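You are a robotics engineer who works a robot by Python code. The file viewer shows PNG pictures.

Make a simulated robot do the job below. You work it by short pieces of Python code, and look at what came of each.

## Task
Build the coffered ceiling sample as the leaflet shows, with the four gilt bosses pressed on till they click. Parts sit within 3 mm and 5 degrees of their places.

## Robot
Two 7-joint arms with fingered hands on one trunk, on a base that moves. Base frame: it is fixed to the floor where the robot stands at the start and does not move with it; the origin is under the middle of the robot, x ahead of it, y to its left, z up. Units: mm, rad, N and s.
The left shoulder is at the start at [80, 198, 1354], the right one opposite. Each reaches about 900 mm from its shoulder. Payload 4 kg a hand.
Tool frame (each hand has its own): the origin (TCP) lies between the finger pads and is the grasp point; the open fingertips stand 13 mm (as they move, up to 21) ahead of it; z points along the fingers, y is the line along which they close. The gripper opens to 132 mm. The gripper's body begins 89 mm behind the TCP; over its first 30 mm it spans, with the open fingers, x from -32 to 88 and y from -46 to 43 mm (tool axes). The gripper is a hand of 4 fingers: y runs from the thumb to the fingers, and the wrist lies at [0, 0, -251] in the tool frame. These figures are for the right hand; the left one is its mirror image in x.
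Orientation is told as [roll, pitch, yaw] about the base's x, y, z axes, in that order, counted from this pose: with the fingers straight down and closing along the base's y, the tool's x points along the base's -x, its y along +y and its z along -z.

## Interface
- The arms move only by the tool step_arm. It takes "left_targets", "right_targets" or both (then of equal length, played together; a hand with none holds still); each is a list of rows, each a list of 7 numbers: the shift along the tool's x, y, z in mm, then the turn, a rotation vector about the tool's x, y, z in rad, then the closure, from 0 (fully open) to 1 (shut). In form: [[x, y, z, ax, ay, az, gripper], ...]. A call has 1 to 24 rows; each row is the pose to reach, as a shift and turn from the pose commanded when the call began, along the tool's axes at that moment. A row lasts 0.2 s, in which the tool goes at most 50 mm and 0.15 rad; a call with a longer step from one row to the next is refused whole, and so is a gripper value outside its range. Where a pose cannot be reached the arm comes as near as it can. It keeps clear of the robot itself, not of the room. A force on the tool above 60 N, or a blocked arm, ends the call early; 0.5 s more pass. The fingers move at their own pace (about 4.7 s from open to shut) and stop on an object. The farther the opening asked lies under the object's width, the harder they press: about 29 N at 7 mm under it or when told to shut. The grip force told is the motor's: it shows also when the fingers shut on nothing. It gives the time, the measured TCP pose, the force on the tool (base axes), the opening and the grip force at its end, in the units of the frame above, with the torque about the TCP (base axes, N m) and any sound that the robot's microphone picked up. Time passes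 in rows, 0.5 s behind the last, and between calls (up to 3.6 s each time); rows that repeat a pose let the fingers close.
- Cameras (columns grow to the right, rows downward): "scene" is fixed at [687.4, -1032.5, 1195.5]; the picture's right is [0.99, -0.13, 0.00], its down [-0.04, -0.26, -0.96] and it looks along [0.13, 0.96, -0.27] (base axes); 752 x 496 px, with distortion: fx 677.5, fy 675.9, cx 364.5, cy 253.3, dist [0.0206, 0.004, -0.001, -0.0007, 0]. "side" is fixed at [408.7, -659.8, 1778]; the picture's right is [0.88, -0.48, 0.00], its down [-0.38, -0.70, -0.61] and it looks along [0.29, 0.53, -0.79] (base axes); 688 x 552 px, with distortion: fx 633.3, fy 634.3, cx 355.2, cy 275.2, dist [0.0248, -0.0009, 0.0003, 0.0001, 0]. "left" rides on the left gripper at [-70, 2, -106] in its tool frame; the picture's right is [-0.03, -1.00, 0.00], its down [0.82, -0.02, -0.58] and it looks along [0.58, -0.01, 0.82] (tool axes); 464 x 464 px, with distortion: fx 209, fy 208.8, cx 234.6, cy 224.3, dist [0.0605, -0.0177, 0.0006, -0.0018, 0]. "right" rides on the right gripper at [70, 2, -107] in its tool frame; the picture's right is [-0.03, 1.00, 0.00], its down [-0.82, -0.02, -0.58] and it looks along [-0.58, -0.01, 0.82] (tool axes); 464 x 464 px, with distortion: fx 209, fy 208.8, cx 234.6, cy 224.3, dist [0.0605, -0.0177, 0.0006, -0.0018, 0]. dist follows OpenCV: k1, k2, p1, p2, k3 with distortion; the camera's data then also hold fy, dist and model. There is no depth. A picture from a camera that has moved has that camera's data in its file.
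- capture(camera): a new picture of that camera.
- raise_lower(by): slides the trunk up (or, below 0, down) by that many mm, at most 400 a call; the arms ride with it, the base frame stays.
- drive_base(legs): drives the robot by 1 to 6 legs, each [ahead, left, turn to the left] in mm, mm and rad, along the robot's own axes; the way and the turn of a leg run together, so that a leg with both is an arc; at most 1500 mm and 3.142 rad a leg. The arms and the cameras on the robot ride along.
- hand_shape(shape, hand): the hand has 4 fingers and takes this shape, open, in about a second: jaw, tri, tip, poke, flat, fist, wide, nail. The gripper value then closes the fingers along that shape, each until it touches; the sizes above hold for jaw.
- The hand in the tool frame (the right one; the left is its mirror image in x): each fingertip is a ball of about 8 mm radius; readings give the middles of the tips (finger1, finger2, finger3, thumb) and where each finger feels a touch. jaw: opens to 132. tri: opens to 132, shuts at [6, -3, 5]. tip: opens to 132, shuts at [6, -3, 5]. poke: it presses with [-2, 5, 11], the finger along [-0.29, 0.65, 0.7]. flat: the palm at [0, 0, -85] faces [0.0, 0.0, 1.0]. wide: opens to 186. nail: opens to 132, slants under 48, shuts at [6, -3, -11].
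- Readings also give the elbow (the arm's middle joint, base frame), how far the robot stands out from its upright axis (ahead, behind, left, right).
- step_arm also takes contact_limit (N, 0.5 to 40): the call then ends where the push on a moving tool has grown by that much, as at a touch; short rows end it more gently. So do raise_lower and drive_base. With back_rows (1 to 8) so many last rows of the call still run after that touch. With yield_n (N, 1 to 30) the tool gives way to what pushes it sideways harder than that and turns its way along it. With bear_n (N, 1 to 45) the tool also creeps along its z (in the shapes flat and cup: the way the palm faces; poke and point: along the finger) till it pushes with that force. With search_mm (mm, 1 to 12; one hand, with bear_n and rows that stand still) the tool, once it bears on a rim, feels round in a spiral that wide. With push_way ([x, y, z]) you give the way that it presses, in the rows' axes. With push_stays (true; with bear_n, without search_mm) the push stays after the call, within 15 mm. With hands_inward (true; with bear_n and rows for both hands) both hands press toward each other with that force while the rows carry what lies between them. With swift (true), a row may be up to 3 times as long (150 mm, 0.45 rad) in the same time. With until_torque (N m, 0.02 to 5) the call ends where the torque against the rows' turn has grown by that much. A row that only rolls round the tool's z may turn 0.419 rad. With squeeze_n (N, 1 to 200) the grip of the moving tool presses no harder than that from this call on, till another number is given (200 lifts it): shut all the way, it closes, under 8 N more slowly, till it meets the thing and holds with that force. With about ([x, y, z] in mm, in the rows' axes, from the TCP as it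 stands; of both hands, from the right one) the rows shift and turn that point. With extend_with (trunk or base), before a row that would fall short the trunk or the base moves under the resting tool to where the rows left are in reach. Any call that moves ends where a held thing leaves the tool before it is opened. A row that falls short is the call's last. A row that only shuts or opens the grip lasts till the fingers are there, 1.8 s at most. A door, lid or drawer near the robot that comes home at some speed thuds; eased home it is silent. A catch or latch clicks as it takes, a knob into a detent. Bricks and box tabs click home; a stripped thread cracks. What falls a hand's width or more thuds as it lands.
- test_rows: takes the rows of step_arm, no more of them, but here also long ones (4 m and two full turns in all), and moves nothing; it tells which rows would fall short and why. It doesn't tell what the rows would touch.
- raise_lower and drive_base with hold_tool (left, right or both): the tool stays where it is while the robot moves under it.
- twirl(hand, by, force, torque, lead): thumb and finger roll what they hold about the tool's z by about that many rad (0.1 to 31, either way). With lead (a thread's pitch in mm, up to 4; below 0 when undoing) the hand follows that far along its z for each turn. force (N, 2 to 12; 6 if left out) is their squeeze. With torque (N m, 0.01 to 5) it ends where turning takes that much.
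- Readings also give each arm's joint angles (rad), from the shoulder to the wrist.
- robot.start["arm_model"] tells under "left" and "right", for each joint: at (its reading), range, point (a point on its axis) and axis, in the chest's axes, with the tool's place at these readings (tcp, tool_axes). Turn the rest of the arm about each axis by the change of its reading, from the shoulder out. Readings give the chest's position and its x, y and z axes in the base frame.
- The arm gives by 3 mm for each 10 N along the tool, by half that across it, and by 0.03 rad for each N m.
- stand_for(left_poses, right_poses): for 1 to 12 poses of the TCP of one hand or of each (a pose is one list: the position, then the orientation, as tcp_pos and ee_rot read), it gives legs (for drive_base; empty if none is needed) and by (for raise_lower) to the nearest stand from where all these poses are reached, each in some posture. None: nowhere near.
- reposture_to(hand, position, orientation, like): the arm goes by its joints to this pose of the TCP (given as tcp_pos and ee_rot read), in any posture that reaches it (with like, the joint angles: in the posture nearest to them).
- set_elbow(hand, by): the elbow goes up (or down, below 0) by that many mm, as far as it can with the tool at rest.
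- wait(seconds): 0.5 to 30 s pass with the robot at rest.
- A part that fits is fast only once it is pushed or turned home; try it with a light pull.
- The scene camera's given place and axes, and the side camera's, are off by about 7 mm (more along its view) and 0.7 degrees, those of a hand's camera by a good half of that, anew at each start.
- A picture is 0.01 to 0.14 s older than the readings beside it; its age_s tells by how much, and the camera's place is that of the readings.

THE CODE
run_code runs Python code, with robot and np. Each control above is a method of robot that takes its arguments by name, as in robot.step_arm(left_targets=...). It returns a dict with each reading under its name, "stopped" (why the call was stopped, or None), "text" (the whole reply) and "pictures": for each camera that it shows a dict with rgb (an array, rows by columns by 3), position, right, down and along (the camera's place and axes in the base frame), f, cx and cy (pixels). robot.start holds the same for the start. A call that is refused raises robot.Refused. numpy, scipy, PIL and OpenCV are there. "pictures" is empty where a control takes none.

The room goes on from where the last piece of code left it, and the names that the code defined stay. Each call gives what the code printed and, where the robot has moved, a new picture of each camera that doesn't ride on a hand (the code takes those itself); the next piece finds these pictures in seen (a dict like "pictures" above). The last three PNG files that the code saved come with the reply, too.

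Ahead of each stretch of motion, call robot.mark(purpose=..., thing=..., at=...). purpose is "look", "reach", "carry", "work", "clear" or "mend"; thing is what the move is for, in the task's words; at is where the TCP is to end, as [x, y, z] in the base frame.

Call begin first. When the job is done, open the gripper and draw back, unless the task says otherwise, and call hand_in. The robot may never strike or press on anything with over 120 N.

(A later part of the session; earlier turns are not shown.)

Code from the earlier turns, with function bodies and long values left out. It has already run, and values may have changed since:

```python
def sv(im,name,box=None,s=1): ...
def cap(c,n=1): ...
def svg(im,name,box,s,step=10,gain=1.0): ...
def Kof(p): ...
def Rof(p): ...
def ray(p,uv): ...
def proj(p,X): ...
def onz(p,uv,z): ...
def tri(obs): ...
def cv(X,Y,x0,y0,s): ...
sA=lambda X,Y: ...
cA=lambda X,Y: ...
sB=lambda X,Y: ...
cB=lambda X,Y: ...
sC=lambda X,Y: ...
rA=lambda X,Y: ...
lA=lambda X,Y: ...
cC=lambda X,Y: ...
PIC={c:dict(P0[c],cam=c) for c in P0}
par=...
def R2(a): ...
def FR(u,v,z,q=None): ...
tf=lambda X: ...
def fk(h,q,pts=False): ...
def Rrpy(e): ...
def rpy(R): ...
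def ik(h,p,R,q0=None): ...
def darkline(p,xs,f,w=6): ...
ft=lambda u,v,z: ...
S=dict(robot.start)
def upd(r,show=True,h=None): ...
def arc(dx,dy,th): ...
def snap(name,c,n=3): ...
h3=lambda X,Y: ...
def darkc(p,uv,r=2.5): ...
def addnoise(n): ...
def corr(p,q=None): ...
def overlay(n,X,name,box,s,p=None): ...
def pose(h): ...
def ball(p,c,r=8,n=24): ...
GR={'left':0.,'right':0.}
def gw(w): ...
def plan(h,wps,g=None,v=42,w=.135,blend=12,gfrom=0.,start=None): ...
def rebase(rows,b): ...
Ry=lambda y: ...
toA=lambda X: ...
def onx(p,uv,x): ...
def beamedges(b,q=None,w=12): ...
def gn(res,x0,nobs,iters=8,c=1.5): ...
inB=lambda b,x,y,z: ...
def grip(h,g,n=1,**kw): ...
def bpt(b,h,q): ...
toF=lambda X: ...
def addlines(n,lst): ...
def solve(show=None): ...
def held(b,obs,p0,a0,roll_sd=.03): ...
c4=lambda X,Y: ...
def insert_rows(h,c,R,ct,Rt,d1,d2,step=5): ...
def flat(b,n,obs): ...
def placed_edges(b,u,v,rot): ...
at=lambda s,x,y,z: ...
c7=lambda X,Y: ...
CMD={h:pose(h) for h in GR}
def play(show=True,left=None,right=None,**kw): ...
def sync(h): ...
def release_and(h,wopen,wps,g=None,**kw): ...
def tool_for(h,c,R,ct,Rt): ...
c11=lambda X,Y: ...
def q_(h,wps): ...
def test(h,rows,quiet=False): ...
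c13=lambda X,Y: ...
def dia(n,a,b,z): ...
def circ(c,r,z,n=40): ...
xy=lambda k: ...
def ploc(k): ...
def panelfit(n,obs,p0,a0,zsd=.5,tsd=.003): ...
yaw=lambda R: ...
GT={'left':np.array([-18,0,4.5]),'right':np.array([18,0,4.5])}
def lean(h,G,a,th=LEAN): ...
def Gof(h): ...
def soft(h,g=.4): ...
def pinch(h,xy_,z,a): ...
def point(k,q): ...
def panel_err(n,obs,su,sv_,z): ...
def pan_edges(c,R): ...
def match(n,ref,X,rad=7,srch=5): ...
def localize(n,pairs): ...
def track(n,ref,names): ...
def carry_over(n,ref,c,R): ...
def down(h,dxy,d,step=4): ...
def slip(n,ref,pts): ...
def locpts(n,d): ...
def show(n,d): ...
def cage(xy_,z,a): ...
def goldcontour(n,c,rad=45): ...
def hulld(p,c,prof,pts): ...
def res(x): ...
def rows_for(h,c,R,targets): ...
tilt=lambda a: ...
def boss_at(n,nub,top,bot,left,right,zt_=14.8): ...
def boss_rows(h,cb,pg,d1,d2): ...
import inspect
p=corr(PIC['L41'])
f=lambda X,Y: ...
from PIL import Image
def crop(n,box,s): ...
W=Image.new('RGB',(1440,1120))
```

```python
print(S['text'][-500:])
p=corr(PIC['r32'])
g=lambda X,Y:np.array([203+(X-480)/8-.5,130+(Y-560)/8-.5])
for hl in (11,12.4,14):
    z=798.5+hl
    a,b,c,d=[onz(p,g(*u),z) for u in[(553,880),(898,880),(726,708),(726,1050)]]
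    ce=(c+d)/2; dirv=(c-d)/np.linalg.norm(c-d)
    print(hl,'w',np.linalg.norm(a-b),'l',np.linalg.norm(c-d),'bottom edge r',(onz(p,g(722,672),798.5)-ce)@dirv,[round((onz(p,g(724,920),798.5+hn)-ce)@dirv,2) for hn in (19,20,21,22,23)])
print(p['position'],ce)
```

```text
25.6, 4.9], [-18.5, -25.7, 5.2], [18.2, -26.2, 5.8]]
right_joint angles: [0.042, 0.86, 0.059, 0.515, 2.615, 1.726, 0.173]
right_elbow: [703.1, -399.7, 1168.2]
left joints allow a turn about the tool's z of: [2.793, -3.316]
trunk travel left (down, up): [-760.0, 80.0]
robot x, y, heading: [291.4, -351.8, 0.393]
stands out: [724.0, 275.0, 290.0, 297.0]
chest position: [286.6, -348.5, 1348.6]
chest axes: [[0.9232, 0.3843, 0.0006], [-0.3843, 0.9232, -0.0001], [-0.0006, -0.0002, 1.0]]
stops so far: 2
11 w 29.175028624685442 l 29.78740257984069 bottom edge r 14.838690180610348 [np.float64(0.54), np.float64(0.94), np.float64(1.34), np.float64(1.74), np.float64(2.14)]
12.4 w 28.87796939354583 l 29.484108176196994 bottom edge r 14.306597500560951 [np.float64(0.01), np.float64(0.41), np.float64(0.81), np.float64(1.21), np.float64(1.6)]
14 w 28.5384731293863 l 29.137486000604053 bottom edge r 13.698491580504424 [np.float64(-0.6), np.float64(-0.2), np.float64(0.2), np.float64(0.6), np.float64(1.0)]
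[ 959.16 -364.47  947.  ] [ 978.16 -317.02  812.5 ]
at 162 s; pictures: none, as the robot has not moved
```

```python
h='left'; p0,R0=pose(h)
pg=FR(50,75,0)
tgt=FR(50,57,89)
robot.mark(purpose='work',thing='gilt boss on far-left peg',at=[float(x) for x in FR(50,57,80)])
d=lambda v:[*map(float,R0.T@np.array(v,float)),0,0,0]
e=tgt-p0
rows=[d([0,0,1.5])+[gw(32)],d([0,0,1.5])+[gw(32)],d([0,0,1.5])+[gw(32)],d([0,0,2])+[gw(32)],d([e[0]*.4,e[1]*.4,8])+[gw(32)],d([e[0]*.8,e[1]*.8,18])+[gw(32)],d(e)+[gw(32)],d(e)+[1.0]]
r=play(left=rows,squeeze_n=20)
print(r['left_fingertips'],toF(pose(h)[0])); print(r['text'][-150:])
snap('l42','left'); snap('s42','scene'); sv(PIC['l42'],'a.png',(0,0,464,370),3); sv(PIC['s42'],'b.png',(270,280,410,390),9)
```

```text
left pos [740.5, -194.8, 874.8] tf [ 608.34 -464.98] rot [0.003, 0.002, 2.008] F [-1.4, -0.1, 3.2] T [0.06, 0.03, 0.05] w 13.3 5.0
t 165.5 stopped None {'left_touch': [[-17.3, 10.0, 12.2], None, None, [-17.9, -12.0, 8.6]], "left joints allow a turn about the tool's z of": [2.793, -3.316], 'stops so far': 2}
   meas-cmd [ -1.08  -0.92 -12.02] [  -0.09    4.29 2007.99]
[[-17.8, 11.5, 4.6], [17.8, 6.0, 5.4], [18.3, -6.1, 4.0], [-19.0, -16.8, 4.1]] [48.64 56.63 76.98]
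7.0]
chest position: [291.4, -349.1, 1350.2]
chest axes: [[0.9232, 0.3842, -0.0025], [-0.3842, 0.9232, 0.0006], [0.0025, 0.0004, 1.0]]
stops so far: 2
at 165 s; pictures: scene, side, a.png, b.png
```

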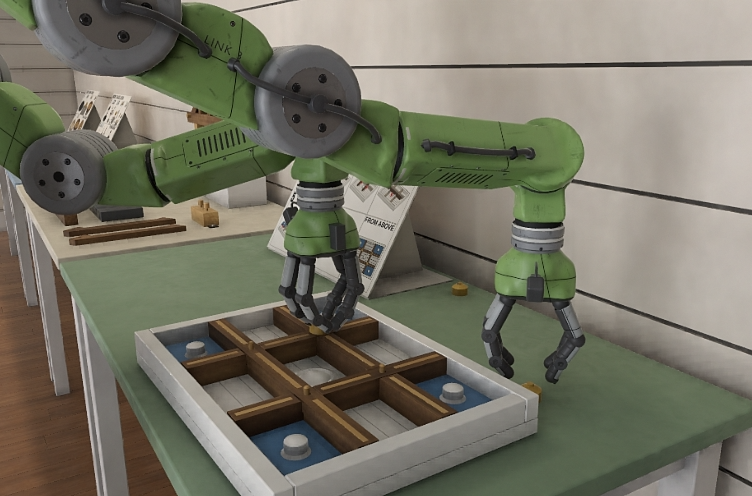

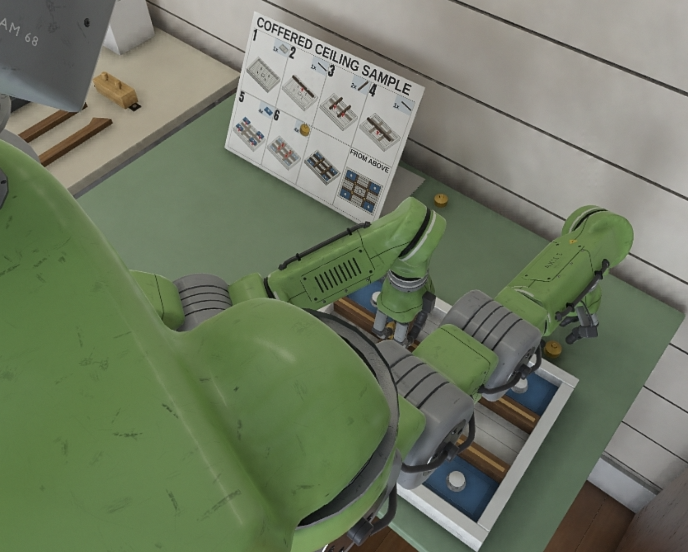

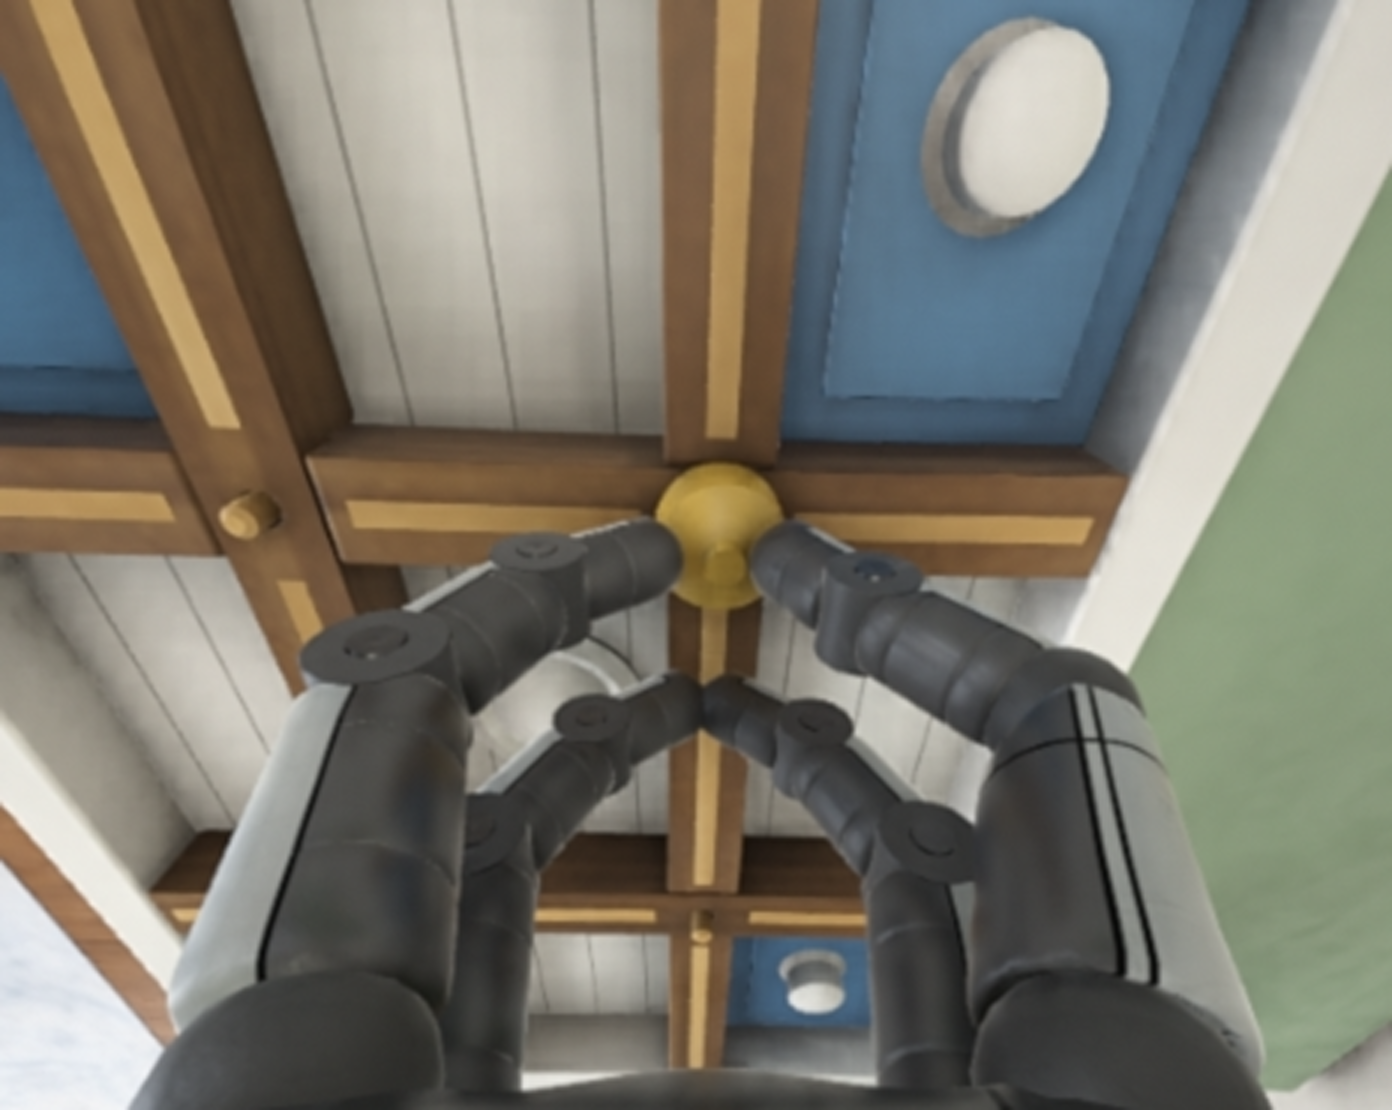

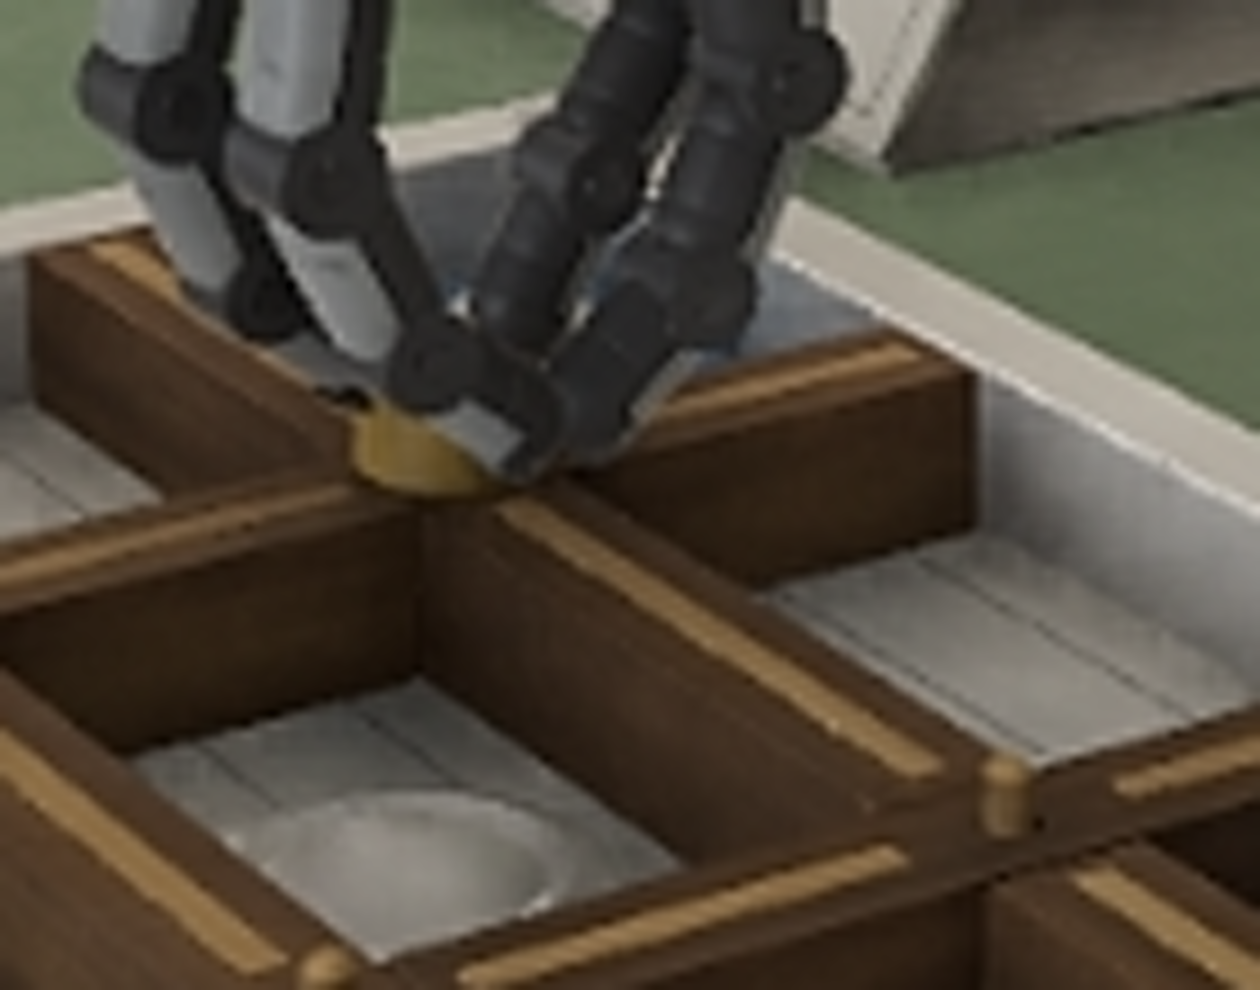

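```python
R0=np.diag([-1.,1,-1])
import types
used=set()
def names(co):
    s=set(co.co_names)
    for c_ in co.co_consts:
        if isinstance(c_,types.CodeType): s|=names(c_)
    return s
for k_,v_ in list(globals().items()):
    if isinstance(v_,types.FunctionType) and v_.__globals__ is globals():
        bad=names(v_.__code__)&{'p0','d','e','f','g','a','b','c','p','W','h','z','ce','tgt','rows','crop','n','i'}
        if bad: print(k_,bad)
print(pose('left'))
sync('left')
r=grip('left',1.0,7,bear_n=18)
print(r['left_fingertips'],toF(pose('left')[0])); print(r['text'][-150:])
snap('l43','left'); snap('s43','scene'); sv(PIC['l43'],'a.png',(0,0,464,370),3); sv(PIC['s43'],'b.png',(270,280,410,390),9)
```

```text
crop {'crop'}
(array([ 740.5, -194.8,  874.8]), array([[ 0.42, -0.91, -0.  ],
       [-0.91, -0.42, -0.  ],
       [ 0.  ,  0.  , -1.  ]]))
left pos [741.1, -194.0, 871.8] tf [ 609.21 -464.47] rot [-0.004, -0.004, 2.011] F [-4.5, 0.3, 19.2] T [0.32, 0.15, 0.06] w 12.5 5.1
t 167.1 stopped None {'left_mean force': [-4.17, 0.81, 15.09], 'left_touch': [[-17.7, 11.1, 8.8], None, None, [-17.5, -11.2, 6.8]], 'right_mean force': [0.07, -0.16, -0.18], "left joints allow a turn about the tool's z of": [2.793, -3.316], 'heard': 'snap', 'stops so far': 2}
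   meas-cmd [0. 0. 0.] [0. 0. 0.]
[[-18.1, 14.1, 4.7], [17.8, 6.0, 5.4], [18.3, -6.1, 4.0], [-19.0, -14.3, 2.8]] [49.52 57.1  73.98]
t position: [288.9, -348.4, 1350.8]
chest axes: [[0.9233, 0.3842, -0.0006], [-0.3842, 0.9233, 0.0002], [0.0007, 0.0, 1.0]]
heard: snap
stops so far: 2
at 167 s; pictures: scene, side, a.png, b.png
```

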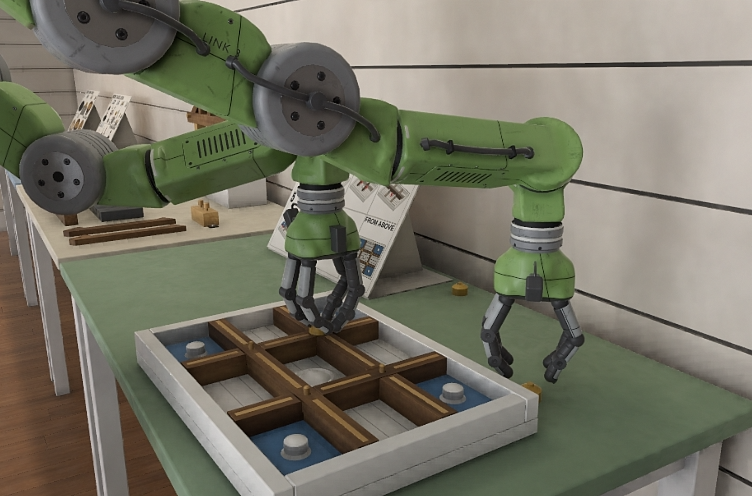

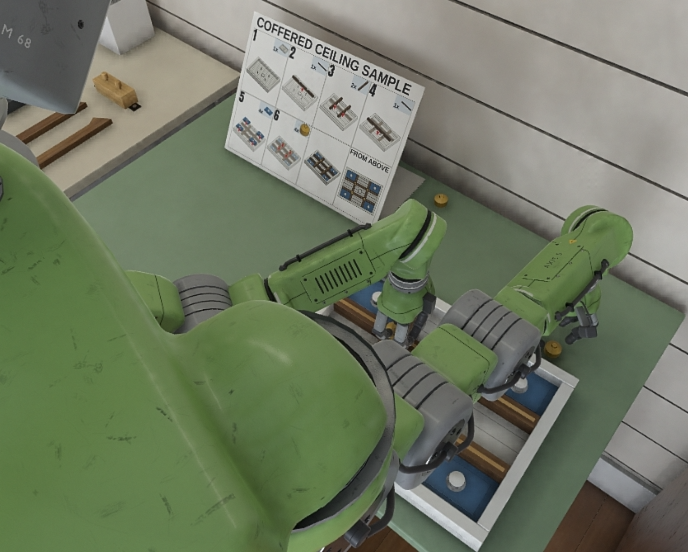

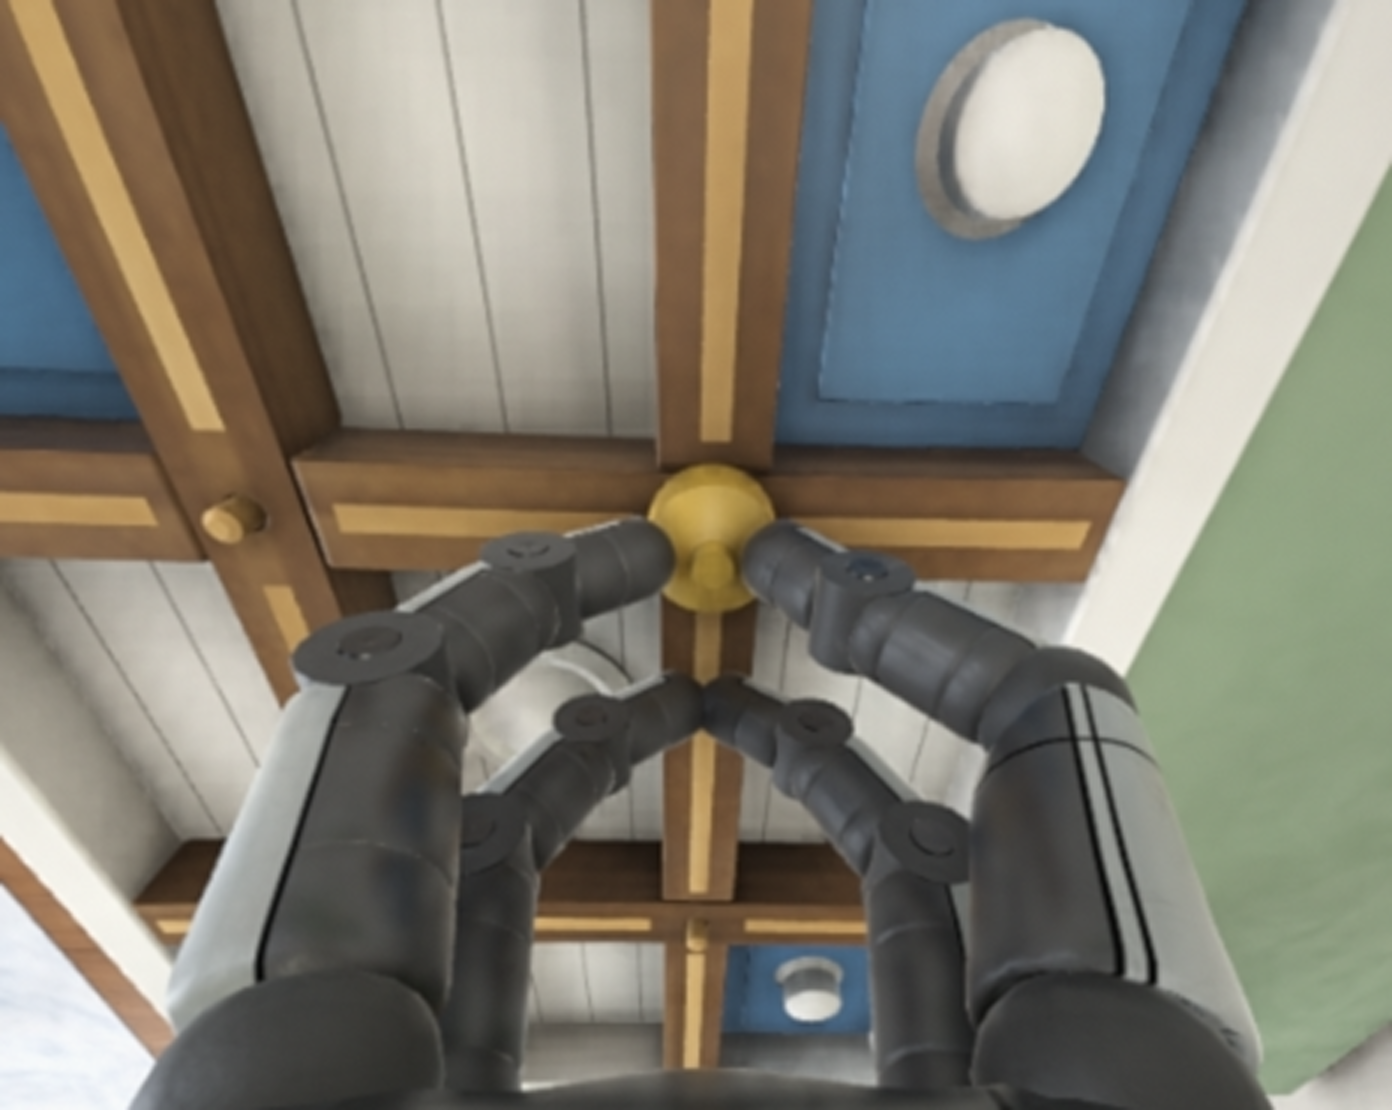

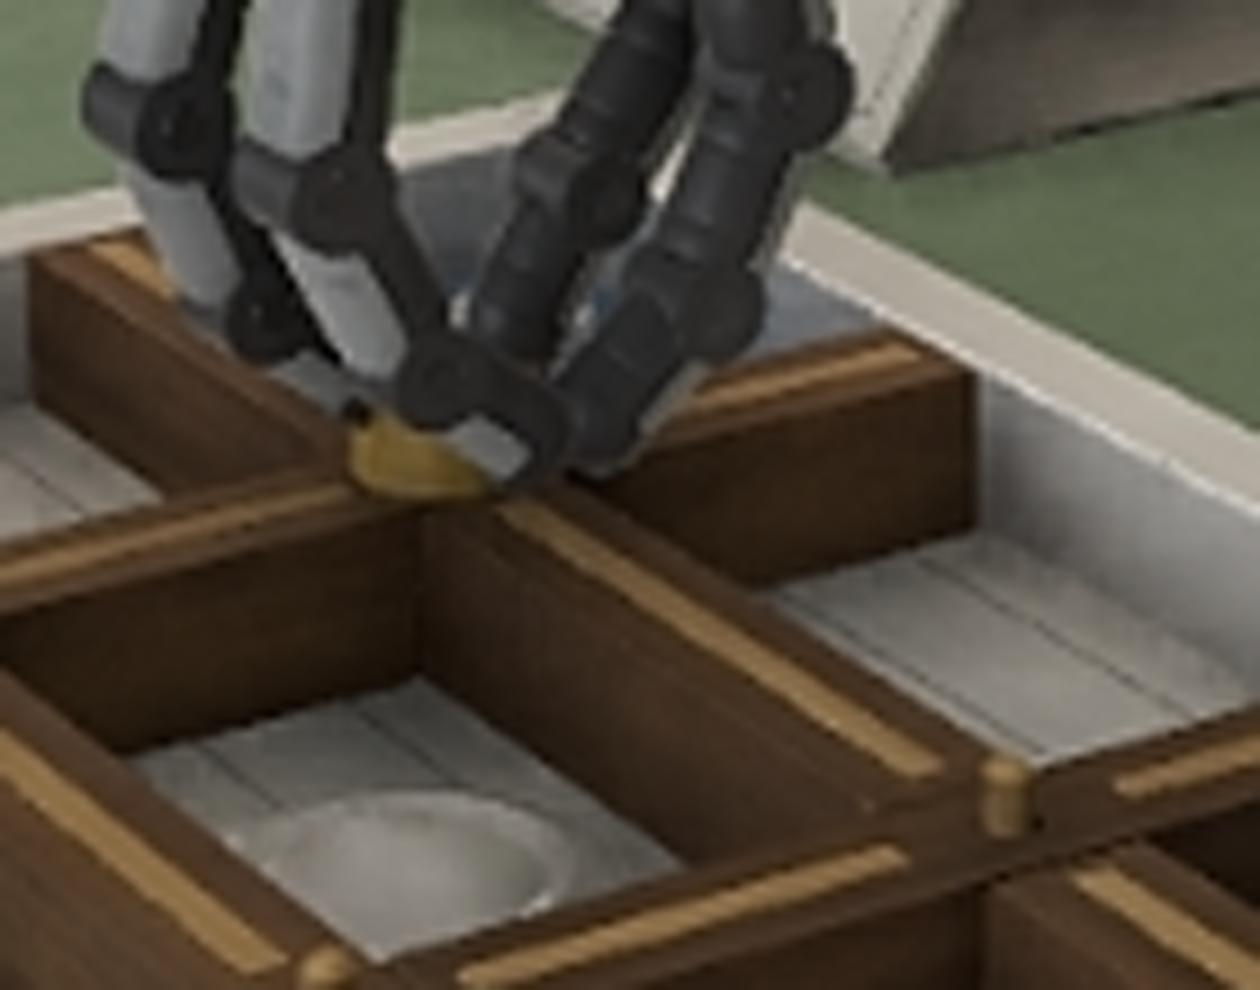

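```python
pl_,Rl_=pose('left'); CMD['left']=(pl_+[-0.9,-0.8,-5.0],Ry(2.008))
b2=xy('boss2'); print(toF(np.r_[b2[:2],0]))
P2,Rb2=pinch('left',b2,838,par['fa'])
rows=plan('left',[(np.r_[pl_[:2],900],Rb2),(np.r_[P2[:2],895],Rb2),(P2,Rb2)],g=gw(36),gfrom=20,start=CMD['left'],blend=10)
print(len(rows),test('left',rows)[:200])
robot.mark(purpose='reach',thing='second gilt boss',at=[float(x) for x in P2])
r=play(left=rows)
print(pose('right')[0],CMD['right'][0])
snap('l44','left'); snap('r44','right'); sv(PIC['l44'],'a.png',(0,0,464,370),3); sv(PIC['r44'],'b.png',(0,0,464,370),3)
```

```text
[  23.65  276.01 -797.82]
9 every row is in reach
9 every row is in reach
left pos [631.1, -21.8, 834.4] tf [ 574.02 -263.19] rot [0.002, 0.003, 2.008] F [0.3, 0.0, -0.4] T [-0.02, -0.04, 0.01] w 37.0 0.2
t 169.3 stopped None {"left joints allow a turn about the tool's z of": [2.443, -3.84], 'stops so far': 2}
   meas-cmd [-1.36  1.22 -3.6 ] [-3.56  0.54 -0.77]
[ 983.6 -300.5  837.1] [ 983.73 -301.08  838.  ]
at 169 s; pictures: scene, side, a.png, b.png
```

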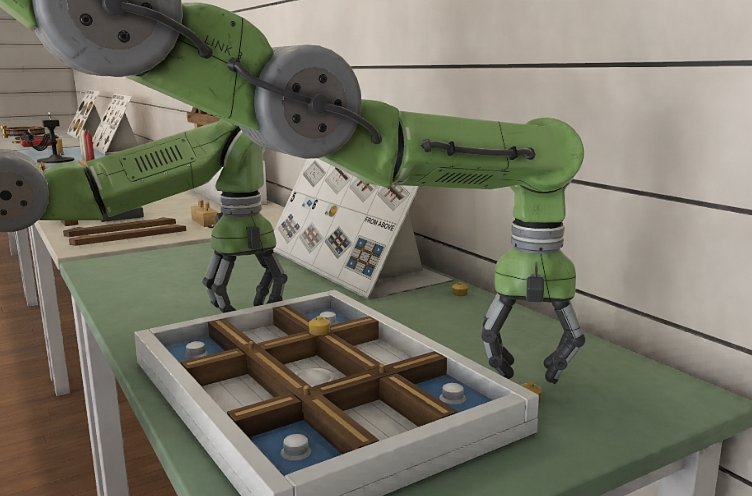

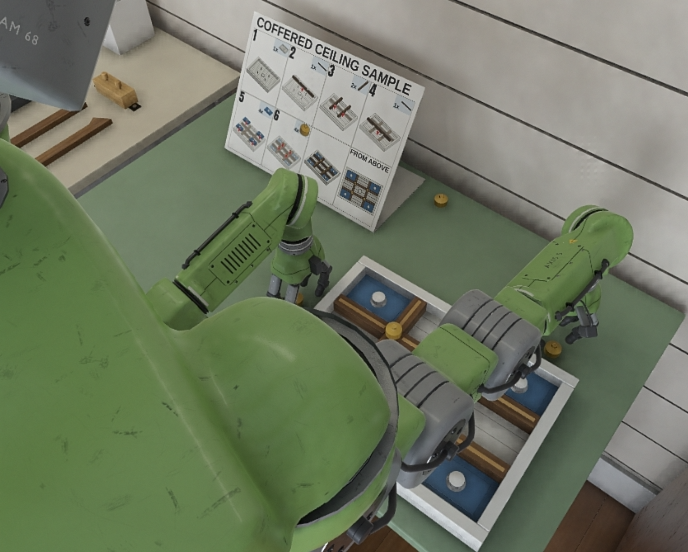

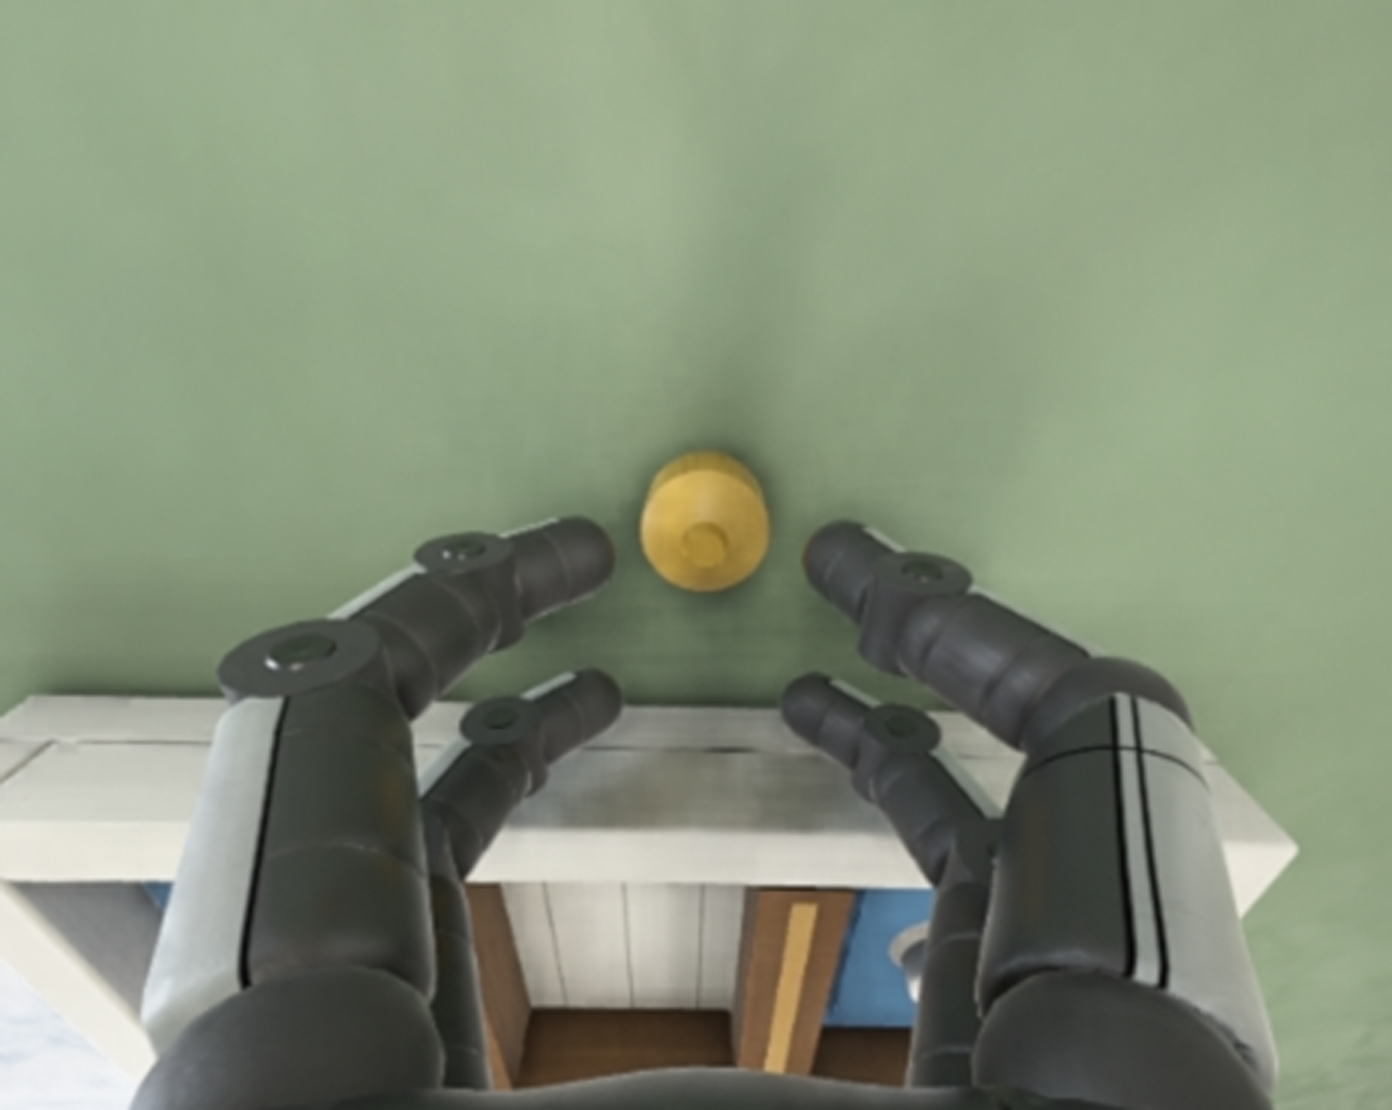

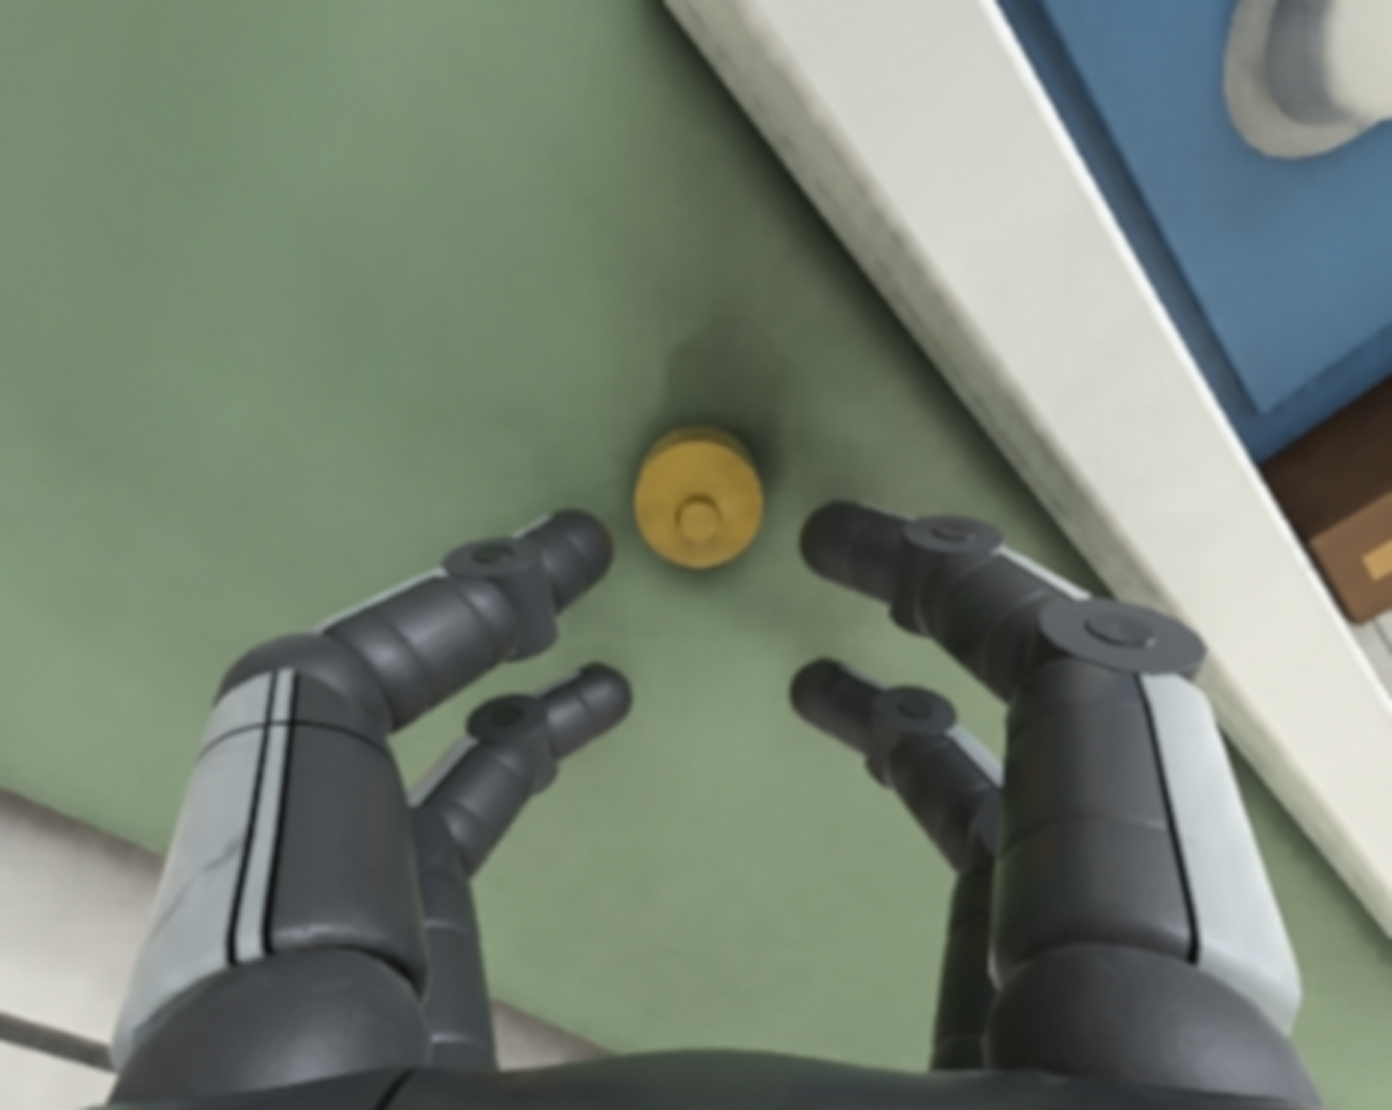

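```python
def boss_tab(n,top,bot,left,right,nub,z0=798.3):
    q=corr(PIC[n]); zl=z0+12.5
    t_,b_,l_,r_=[onz(q,h3(*u),zl) for u in (top,bot,left,right)]
    dv=(b_-t_)/np.linalg.norm(b_-t_); s_=(l_+r_)/2; c_=s_+dv*(((t_+b_)/2-s_)@dv)
    nb=onz(q,h3(*nub),z0+19.5)
    T=lambda X:PIC[n]['R'].T@(X-PIC[n]['tcp'])
    print(n,'centre',c_,'tool',T(c_),'nub',T(nb),'D',np.linalg.norm(b_-t_),np.linalg.norm(l_-r_)); return (c_+nb)/2
cb2=boss_tab('l44',(705,469),(705,593),(640,528),(771,528),(704,547))
cb4=boss_tab('r44',(699,440),(699,569),(634,503),(764,503),(699,521))
print(GT)
for n,pts in (('l44',[(578,553),(838,556)]),('r44',[(575,546),(836,539)])):
    q=corr(PIC[n])
    print([PIC[n]['R'].T@(onz(q,h3(*u),PIC[n]['tcp'][2]-5.3)-PIC[n]['tcp']) for u in pts])
print(S['left_fingertips'],S['right_fingertips'])
```

```text
l44 centre [624.33  -6.9  810.8 ] tool [-16.44  -0.22  23.55] nub [-16.68   0.12  16.55] D 29.013096942120175 28.909126596412424
r44 centre [ 978.59 -316.74  810.8 ] tool [16.95 -0.91 26.31] nub [16.87 -0.87 19.31] D 29.25421437212425 28.694367724653908
{'left': array([-18. ,   0. ,   4.5]), 'right': array([18. ,  0. ,  4.5])}
[array([-19.75,  24.7 ,   5.29]), array([-20.46, -25.98,   5.19])]
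[array([ 17.94, -24.8 ,   5.24]), array([18.  , 25.77,  5.4 ])]
[[-17.6, 26.2, 4.9], [18.5, 25.2, 4.5], [17.7, -26.3, 5.0], [-19.1, -27.3, 5.7]] [[18.4, 26.1, 5.4], [-18.1, 25.6, 4.9], [-18.5, -25.7, 5.2], [18.2, -26.2, 5.8]]
at 169 s; pictures: none, as the robot has not moved
```

```python
def dn(h,dx,dy,ztgt,n=6):
    pp,RR=pose(h); out=[]
    for i in range(n):
        v_=RR.T@np.array([0,0,(ztgt-pp[2])*(i+1)/n])+np.array([dx,dy,0])*min(1,(i+1)/2)
        out.append([*map(float,v_),0,0,0,GR[h]])
    return out
sync('left'); soft('right',.6)
robot.mark(purpose='reach',thing='second and third gilt bosses',at=[float(x) for x in np.r_[pose('left')[0][:2],813.9]])
r=play(left=dn('left',2.1,0.4,813.9),right=dn('right',-1.1,-1.1,813.9),contact_limit=4)
snap('l45','left'); snap('r45','right'); sv(PIC['l45'],'a.png',(0,0,464,370),3); sv(PIC['r45'],'b.png',(0,0,464,370),3)
```

```text
left pos [631.4, -24.1, 814.0] tf [ 573.41 -265.43] rot [0.0, 0.003, 2.006] F [0.0, -0.8, 2.3] T [-0.02, -0.05, 0.01] w 36.9 0.2
right pos [985.3, -299.8, 814.6] tf [ 793.82 -656.16] rot [0.002, 0.001, 1.223] F [0.5, 0.7, 2.3] T [-0.03, 0.01, 0.0] w 35.2 0.0
t 171.2 stopped None {'left_touch': [None, [15.6, 25.4, 14.9], [17.2, -25.0, 15.6], None], 'right_touch': [[17.4, 25.4, 14.9], None, None, [22.2, -28.4, 13.9]], "left joints allow a turn about the tool's z of": [2.443, -3.665], "right joints allow a turn about the tool's z of": [2.618, -3.316], 'stops so far': 2}
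   meas-cmd [-0.23 -0.23  0.09] [ 0.84 -1.81 -1.99]
   meas-cmd [0.21 0.27 0.34] [-0.31  0.32 -0.15]
at 171 s; pictures: scene, side, a.png, b.png
```

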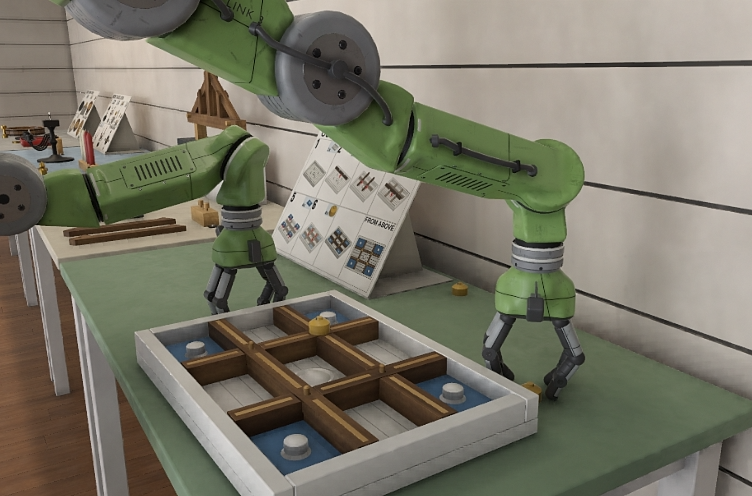

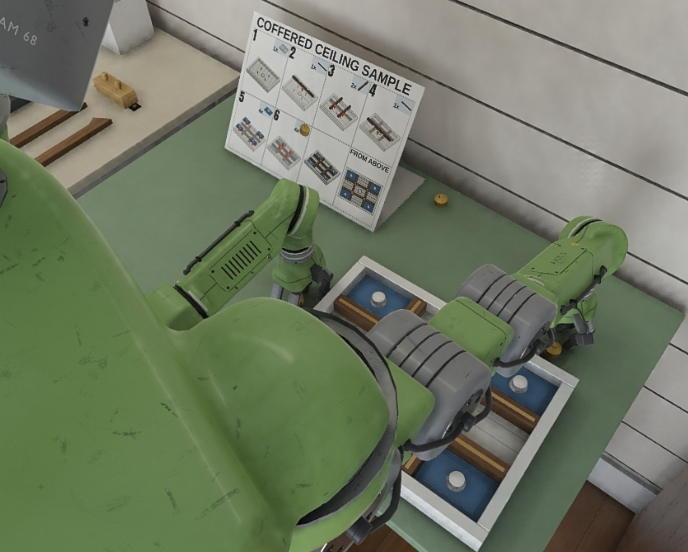

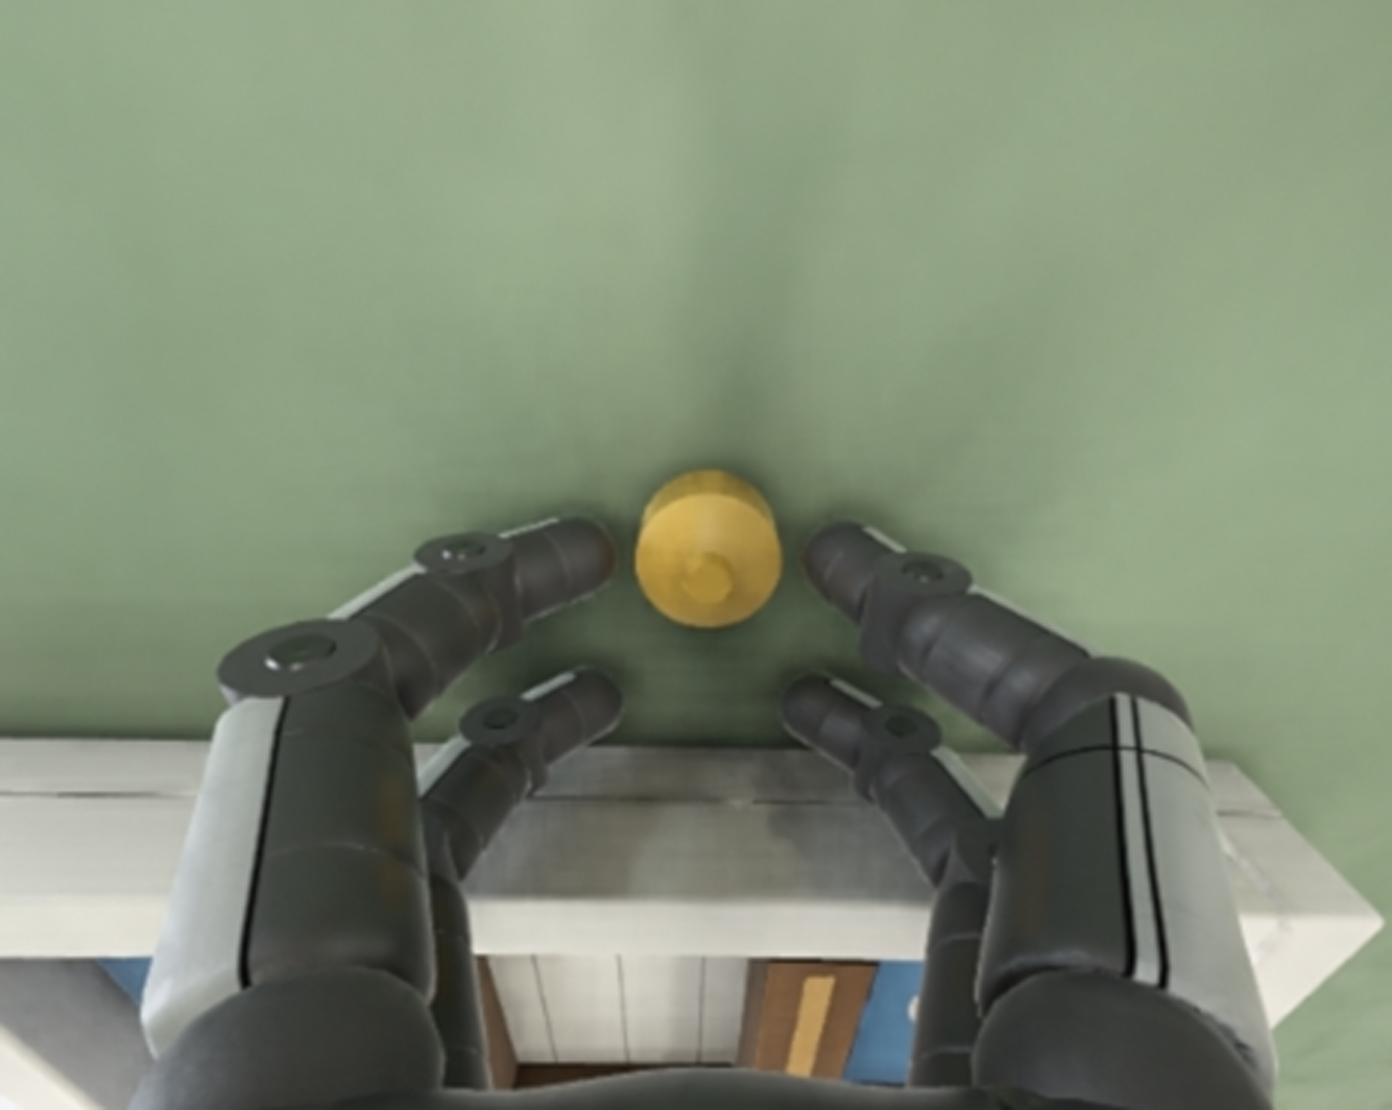

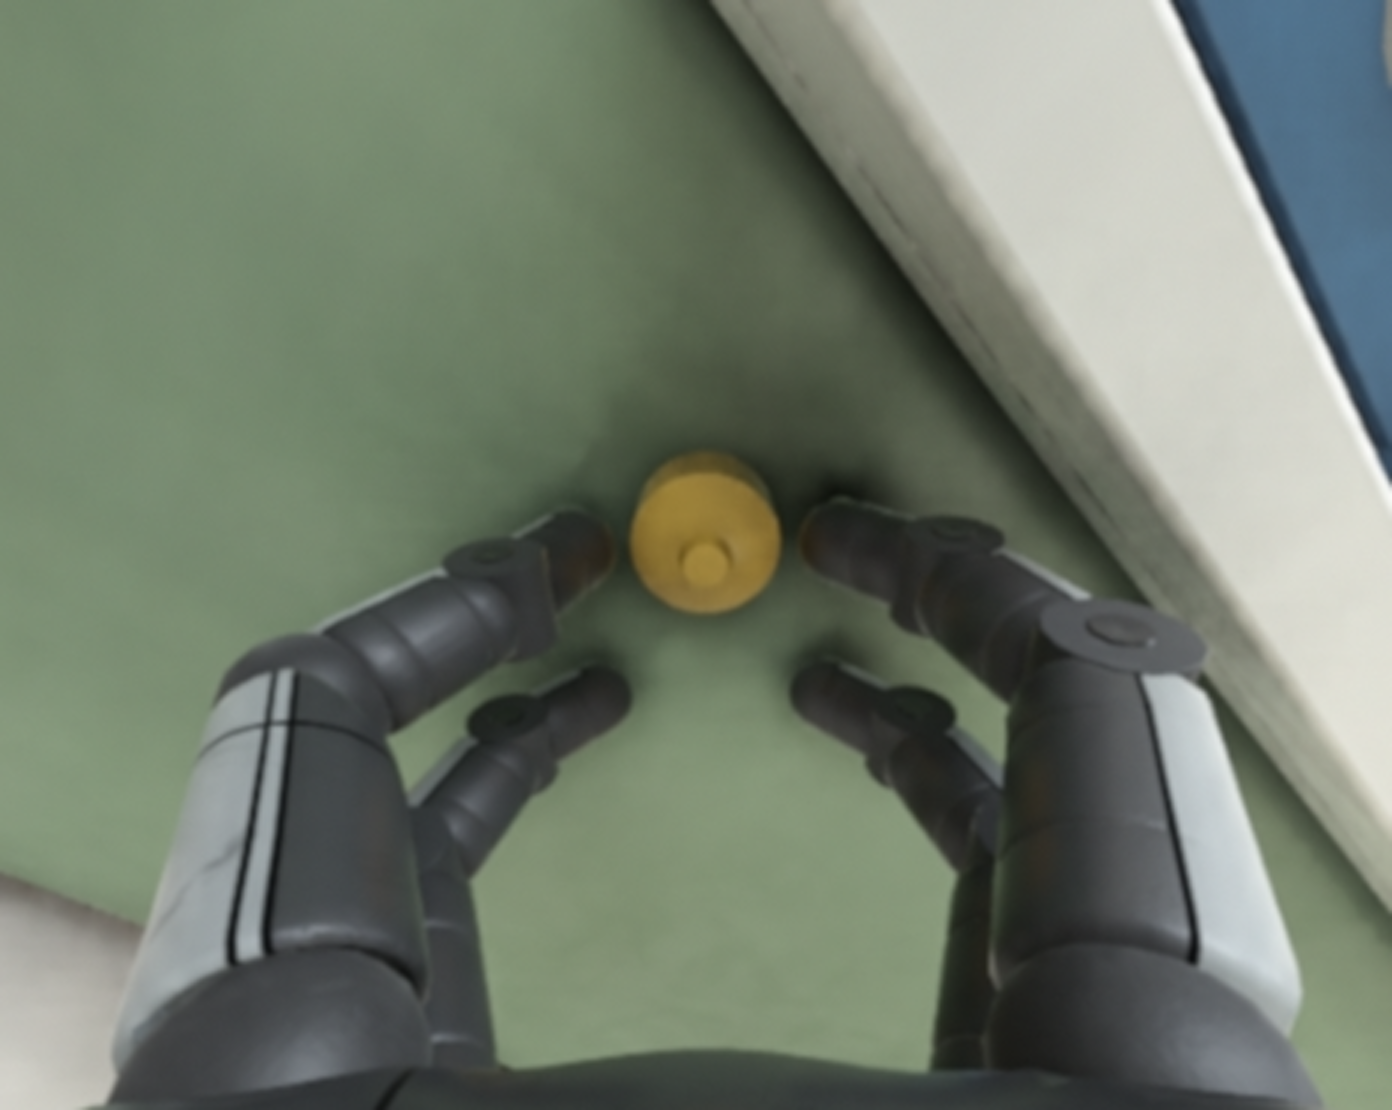

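```python
rw=[[0,0,0,0,0,0,gw(14)]]
r=play(left=rw,right=rw,squeeze_n=18)
print(r['left_fingertips'],r['right_fingertips'])
snap('l46','left'); snap('r46','right')
Wd=Image.new('RGB',(1440,720)); Wd.paste(crop('l46',(175,130,295,250),6),(0,0)); Wd.paste(crop('r46',(175,130,295,250),6),(720,0)); Wd.save('a.png')
PL,RL=pinch('left',FR(-50,75,0),877,par['fa'])
rowsL=plan('left',[(np.r_[CMD['left'][0][:2],897],RL),(np.r_[PL[:2],897],RL),(PL,RL)],start=CMD['left'],blend=9)
print(len(rowsL),test('left',rowsL)[:200], tf(PL))
for da in (0,-np.pi/4,-np.pi/2):
    PRr,RRr=pinch('right',FR(-50,-75,0),877,par['fa']+da); print(da,tf(PRr),np.linalg.norm(tf(PRr)[:2]-[223,-635]),toF(PRr))
```

```text
left pos [632.3, -23.9, 812.5] tf [ 574.31 -265.59] rot [0.002, 0.003, 2.006] F [0.7, -0.9, 0.1] T [0.0, 0.02, 0.04] w 21.5 18.0
right pos [985.4, -299.7, 814.1] tf [ 793.95 -656.11] rot [0.003, 0.001, 1.223] F [0.0, 0.2, 0.4] T [0.03, -0.01, -0.03] w 20.8 17.7
t 172.3 stopped None {'left_mean force': [-0.15, -0.13, 0.95], 'left_touch': [[-18.0, 13.5, 2.5], None, None, [-18.8, -12.7, 3.1]], 'right_mean force': [-0.12, 0.07, 0.64], 'right_touch': [[19.6, 13.3, 3.1], None, None, [17.5, -13.0, 2.7]], "left joints allow a turn about the tool's z of": [2.443, -3.665], "right joints allow a turn about the tool's z of": [2.618, -3.316], 'stops so far': 2}
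   meas-cmd [ 0.67 -0.03 -1.41] [ 0.  0. -2.]
   meas-cmd [ 0.31  0.37 -0.16] [ 0.03  1.26 -0.15]
[[-17.7, 17.8, 3.8], [18.1, 5.8, -0.6], [18.1, -4.8, 0.1], [-17.1, -17.3, 4.2]] [[19.0, 18.8, 5.3], [-18.1, 6.0, 0.6], [-18.8, -5.6, 0.4], [18.9, -17.9, 3.5]]
10 every row is in reach
10 every row is in reach [ 509.78 -468.81  877.  ]
0 [ 514.64 -582.7   877.  ] 296.28882286805725 [-50.   -57.    79.18]
-0.7853981633974483 [ 527.58 -587.43  877.  ] 308.2704857233162 [-37.27 -62.27  79.18]
-1.5707963267948966 [ 533.39 -599.92  877.  ] 312.363116857241 [-32.   -75.    79.18]
at 172 s; pictures: scene, side, a.png
```

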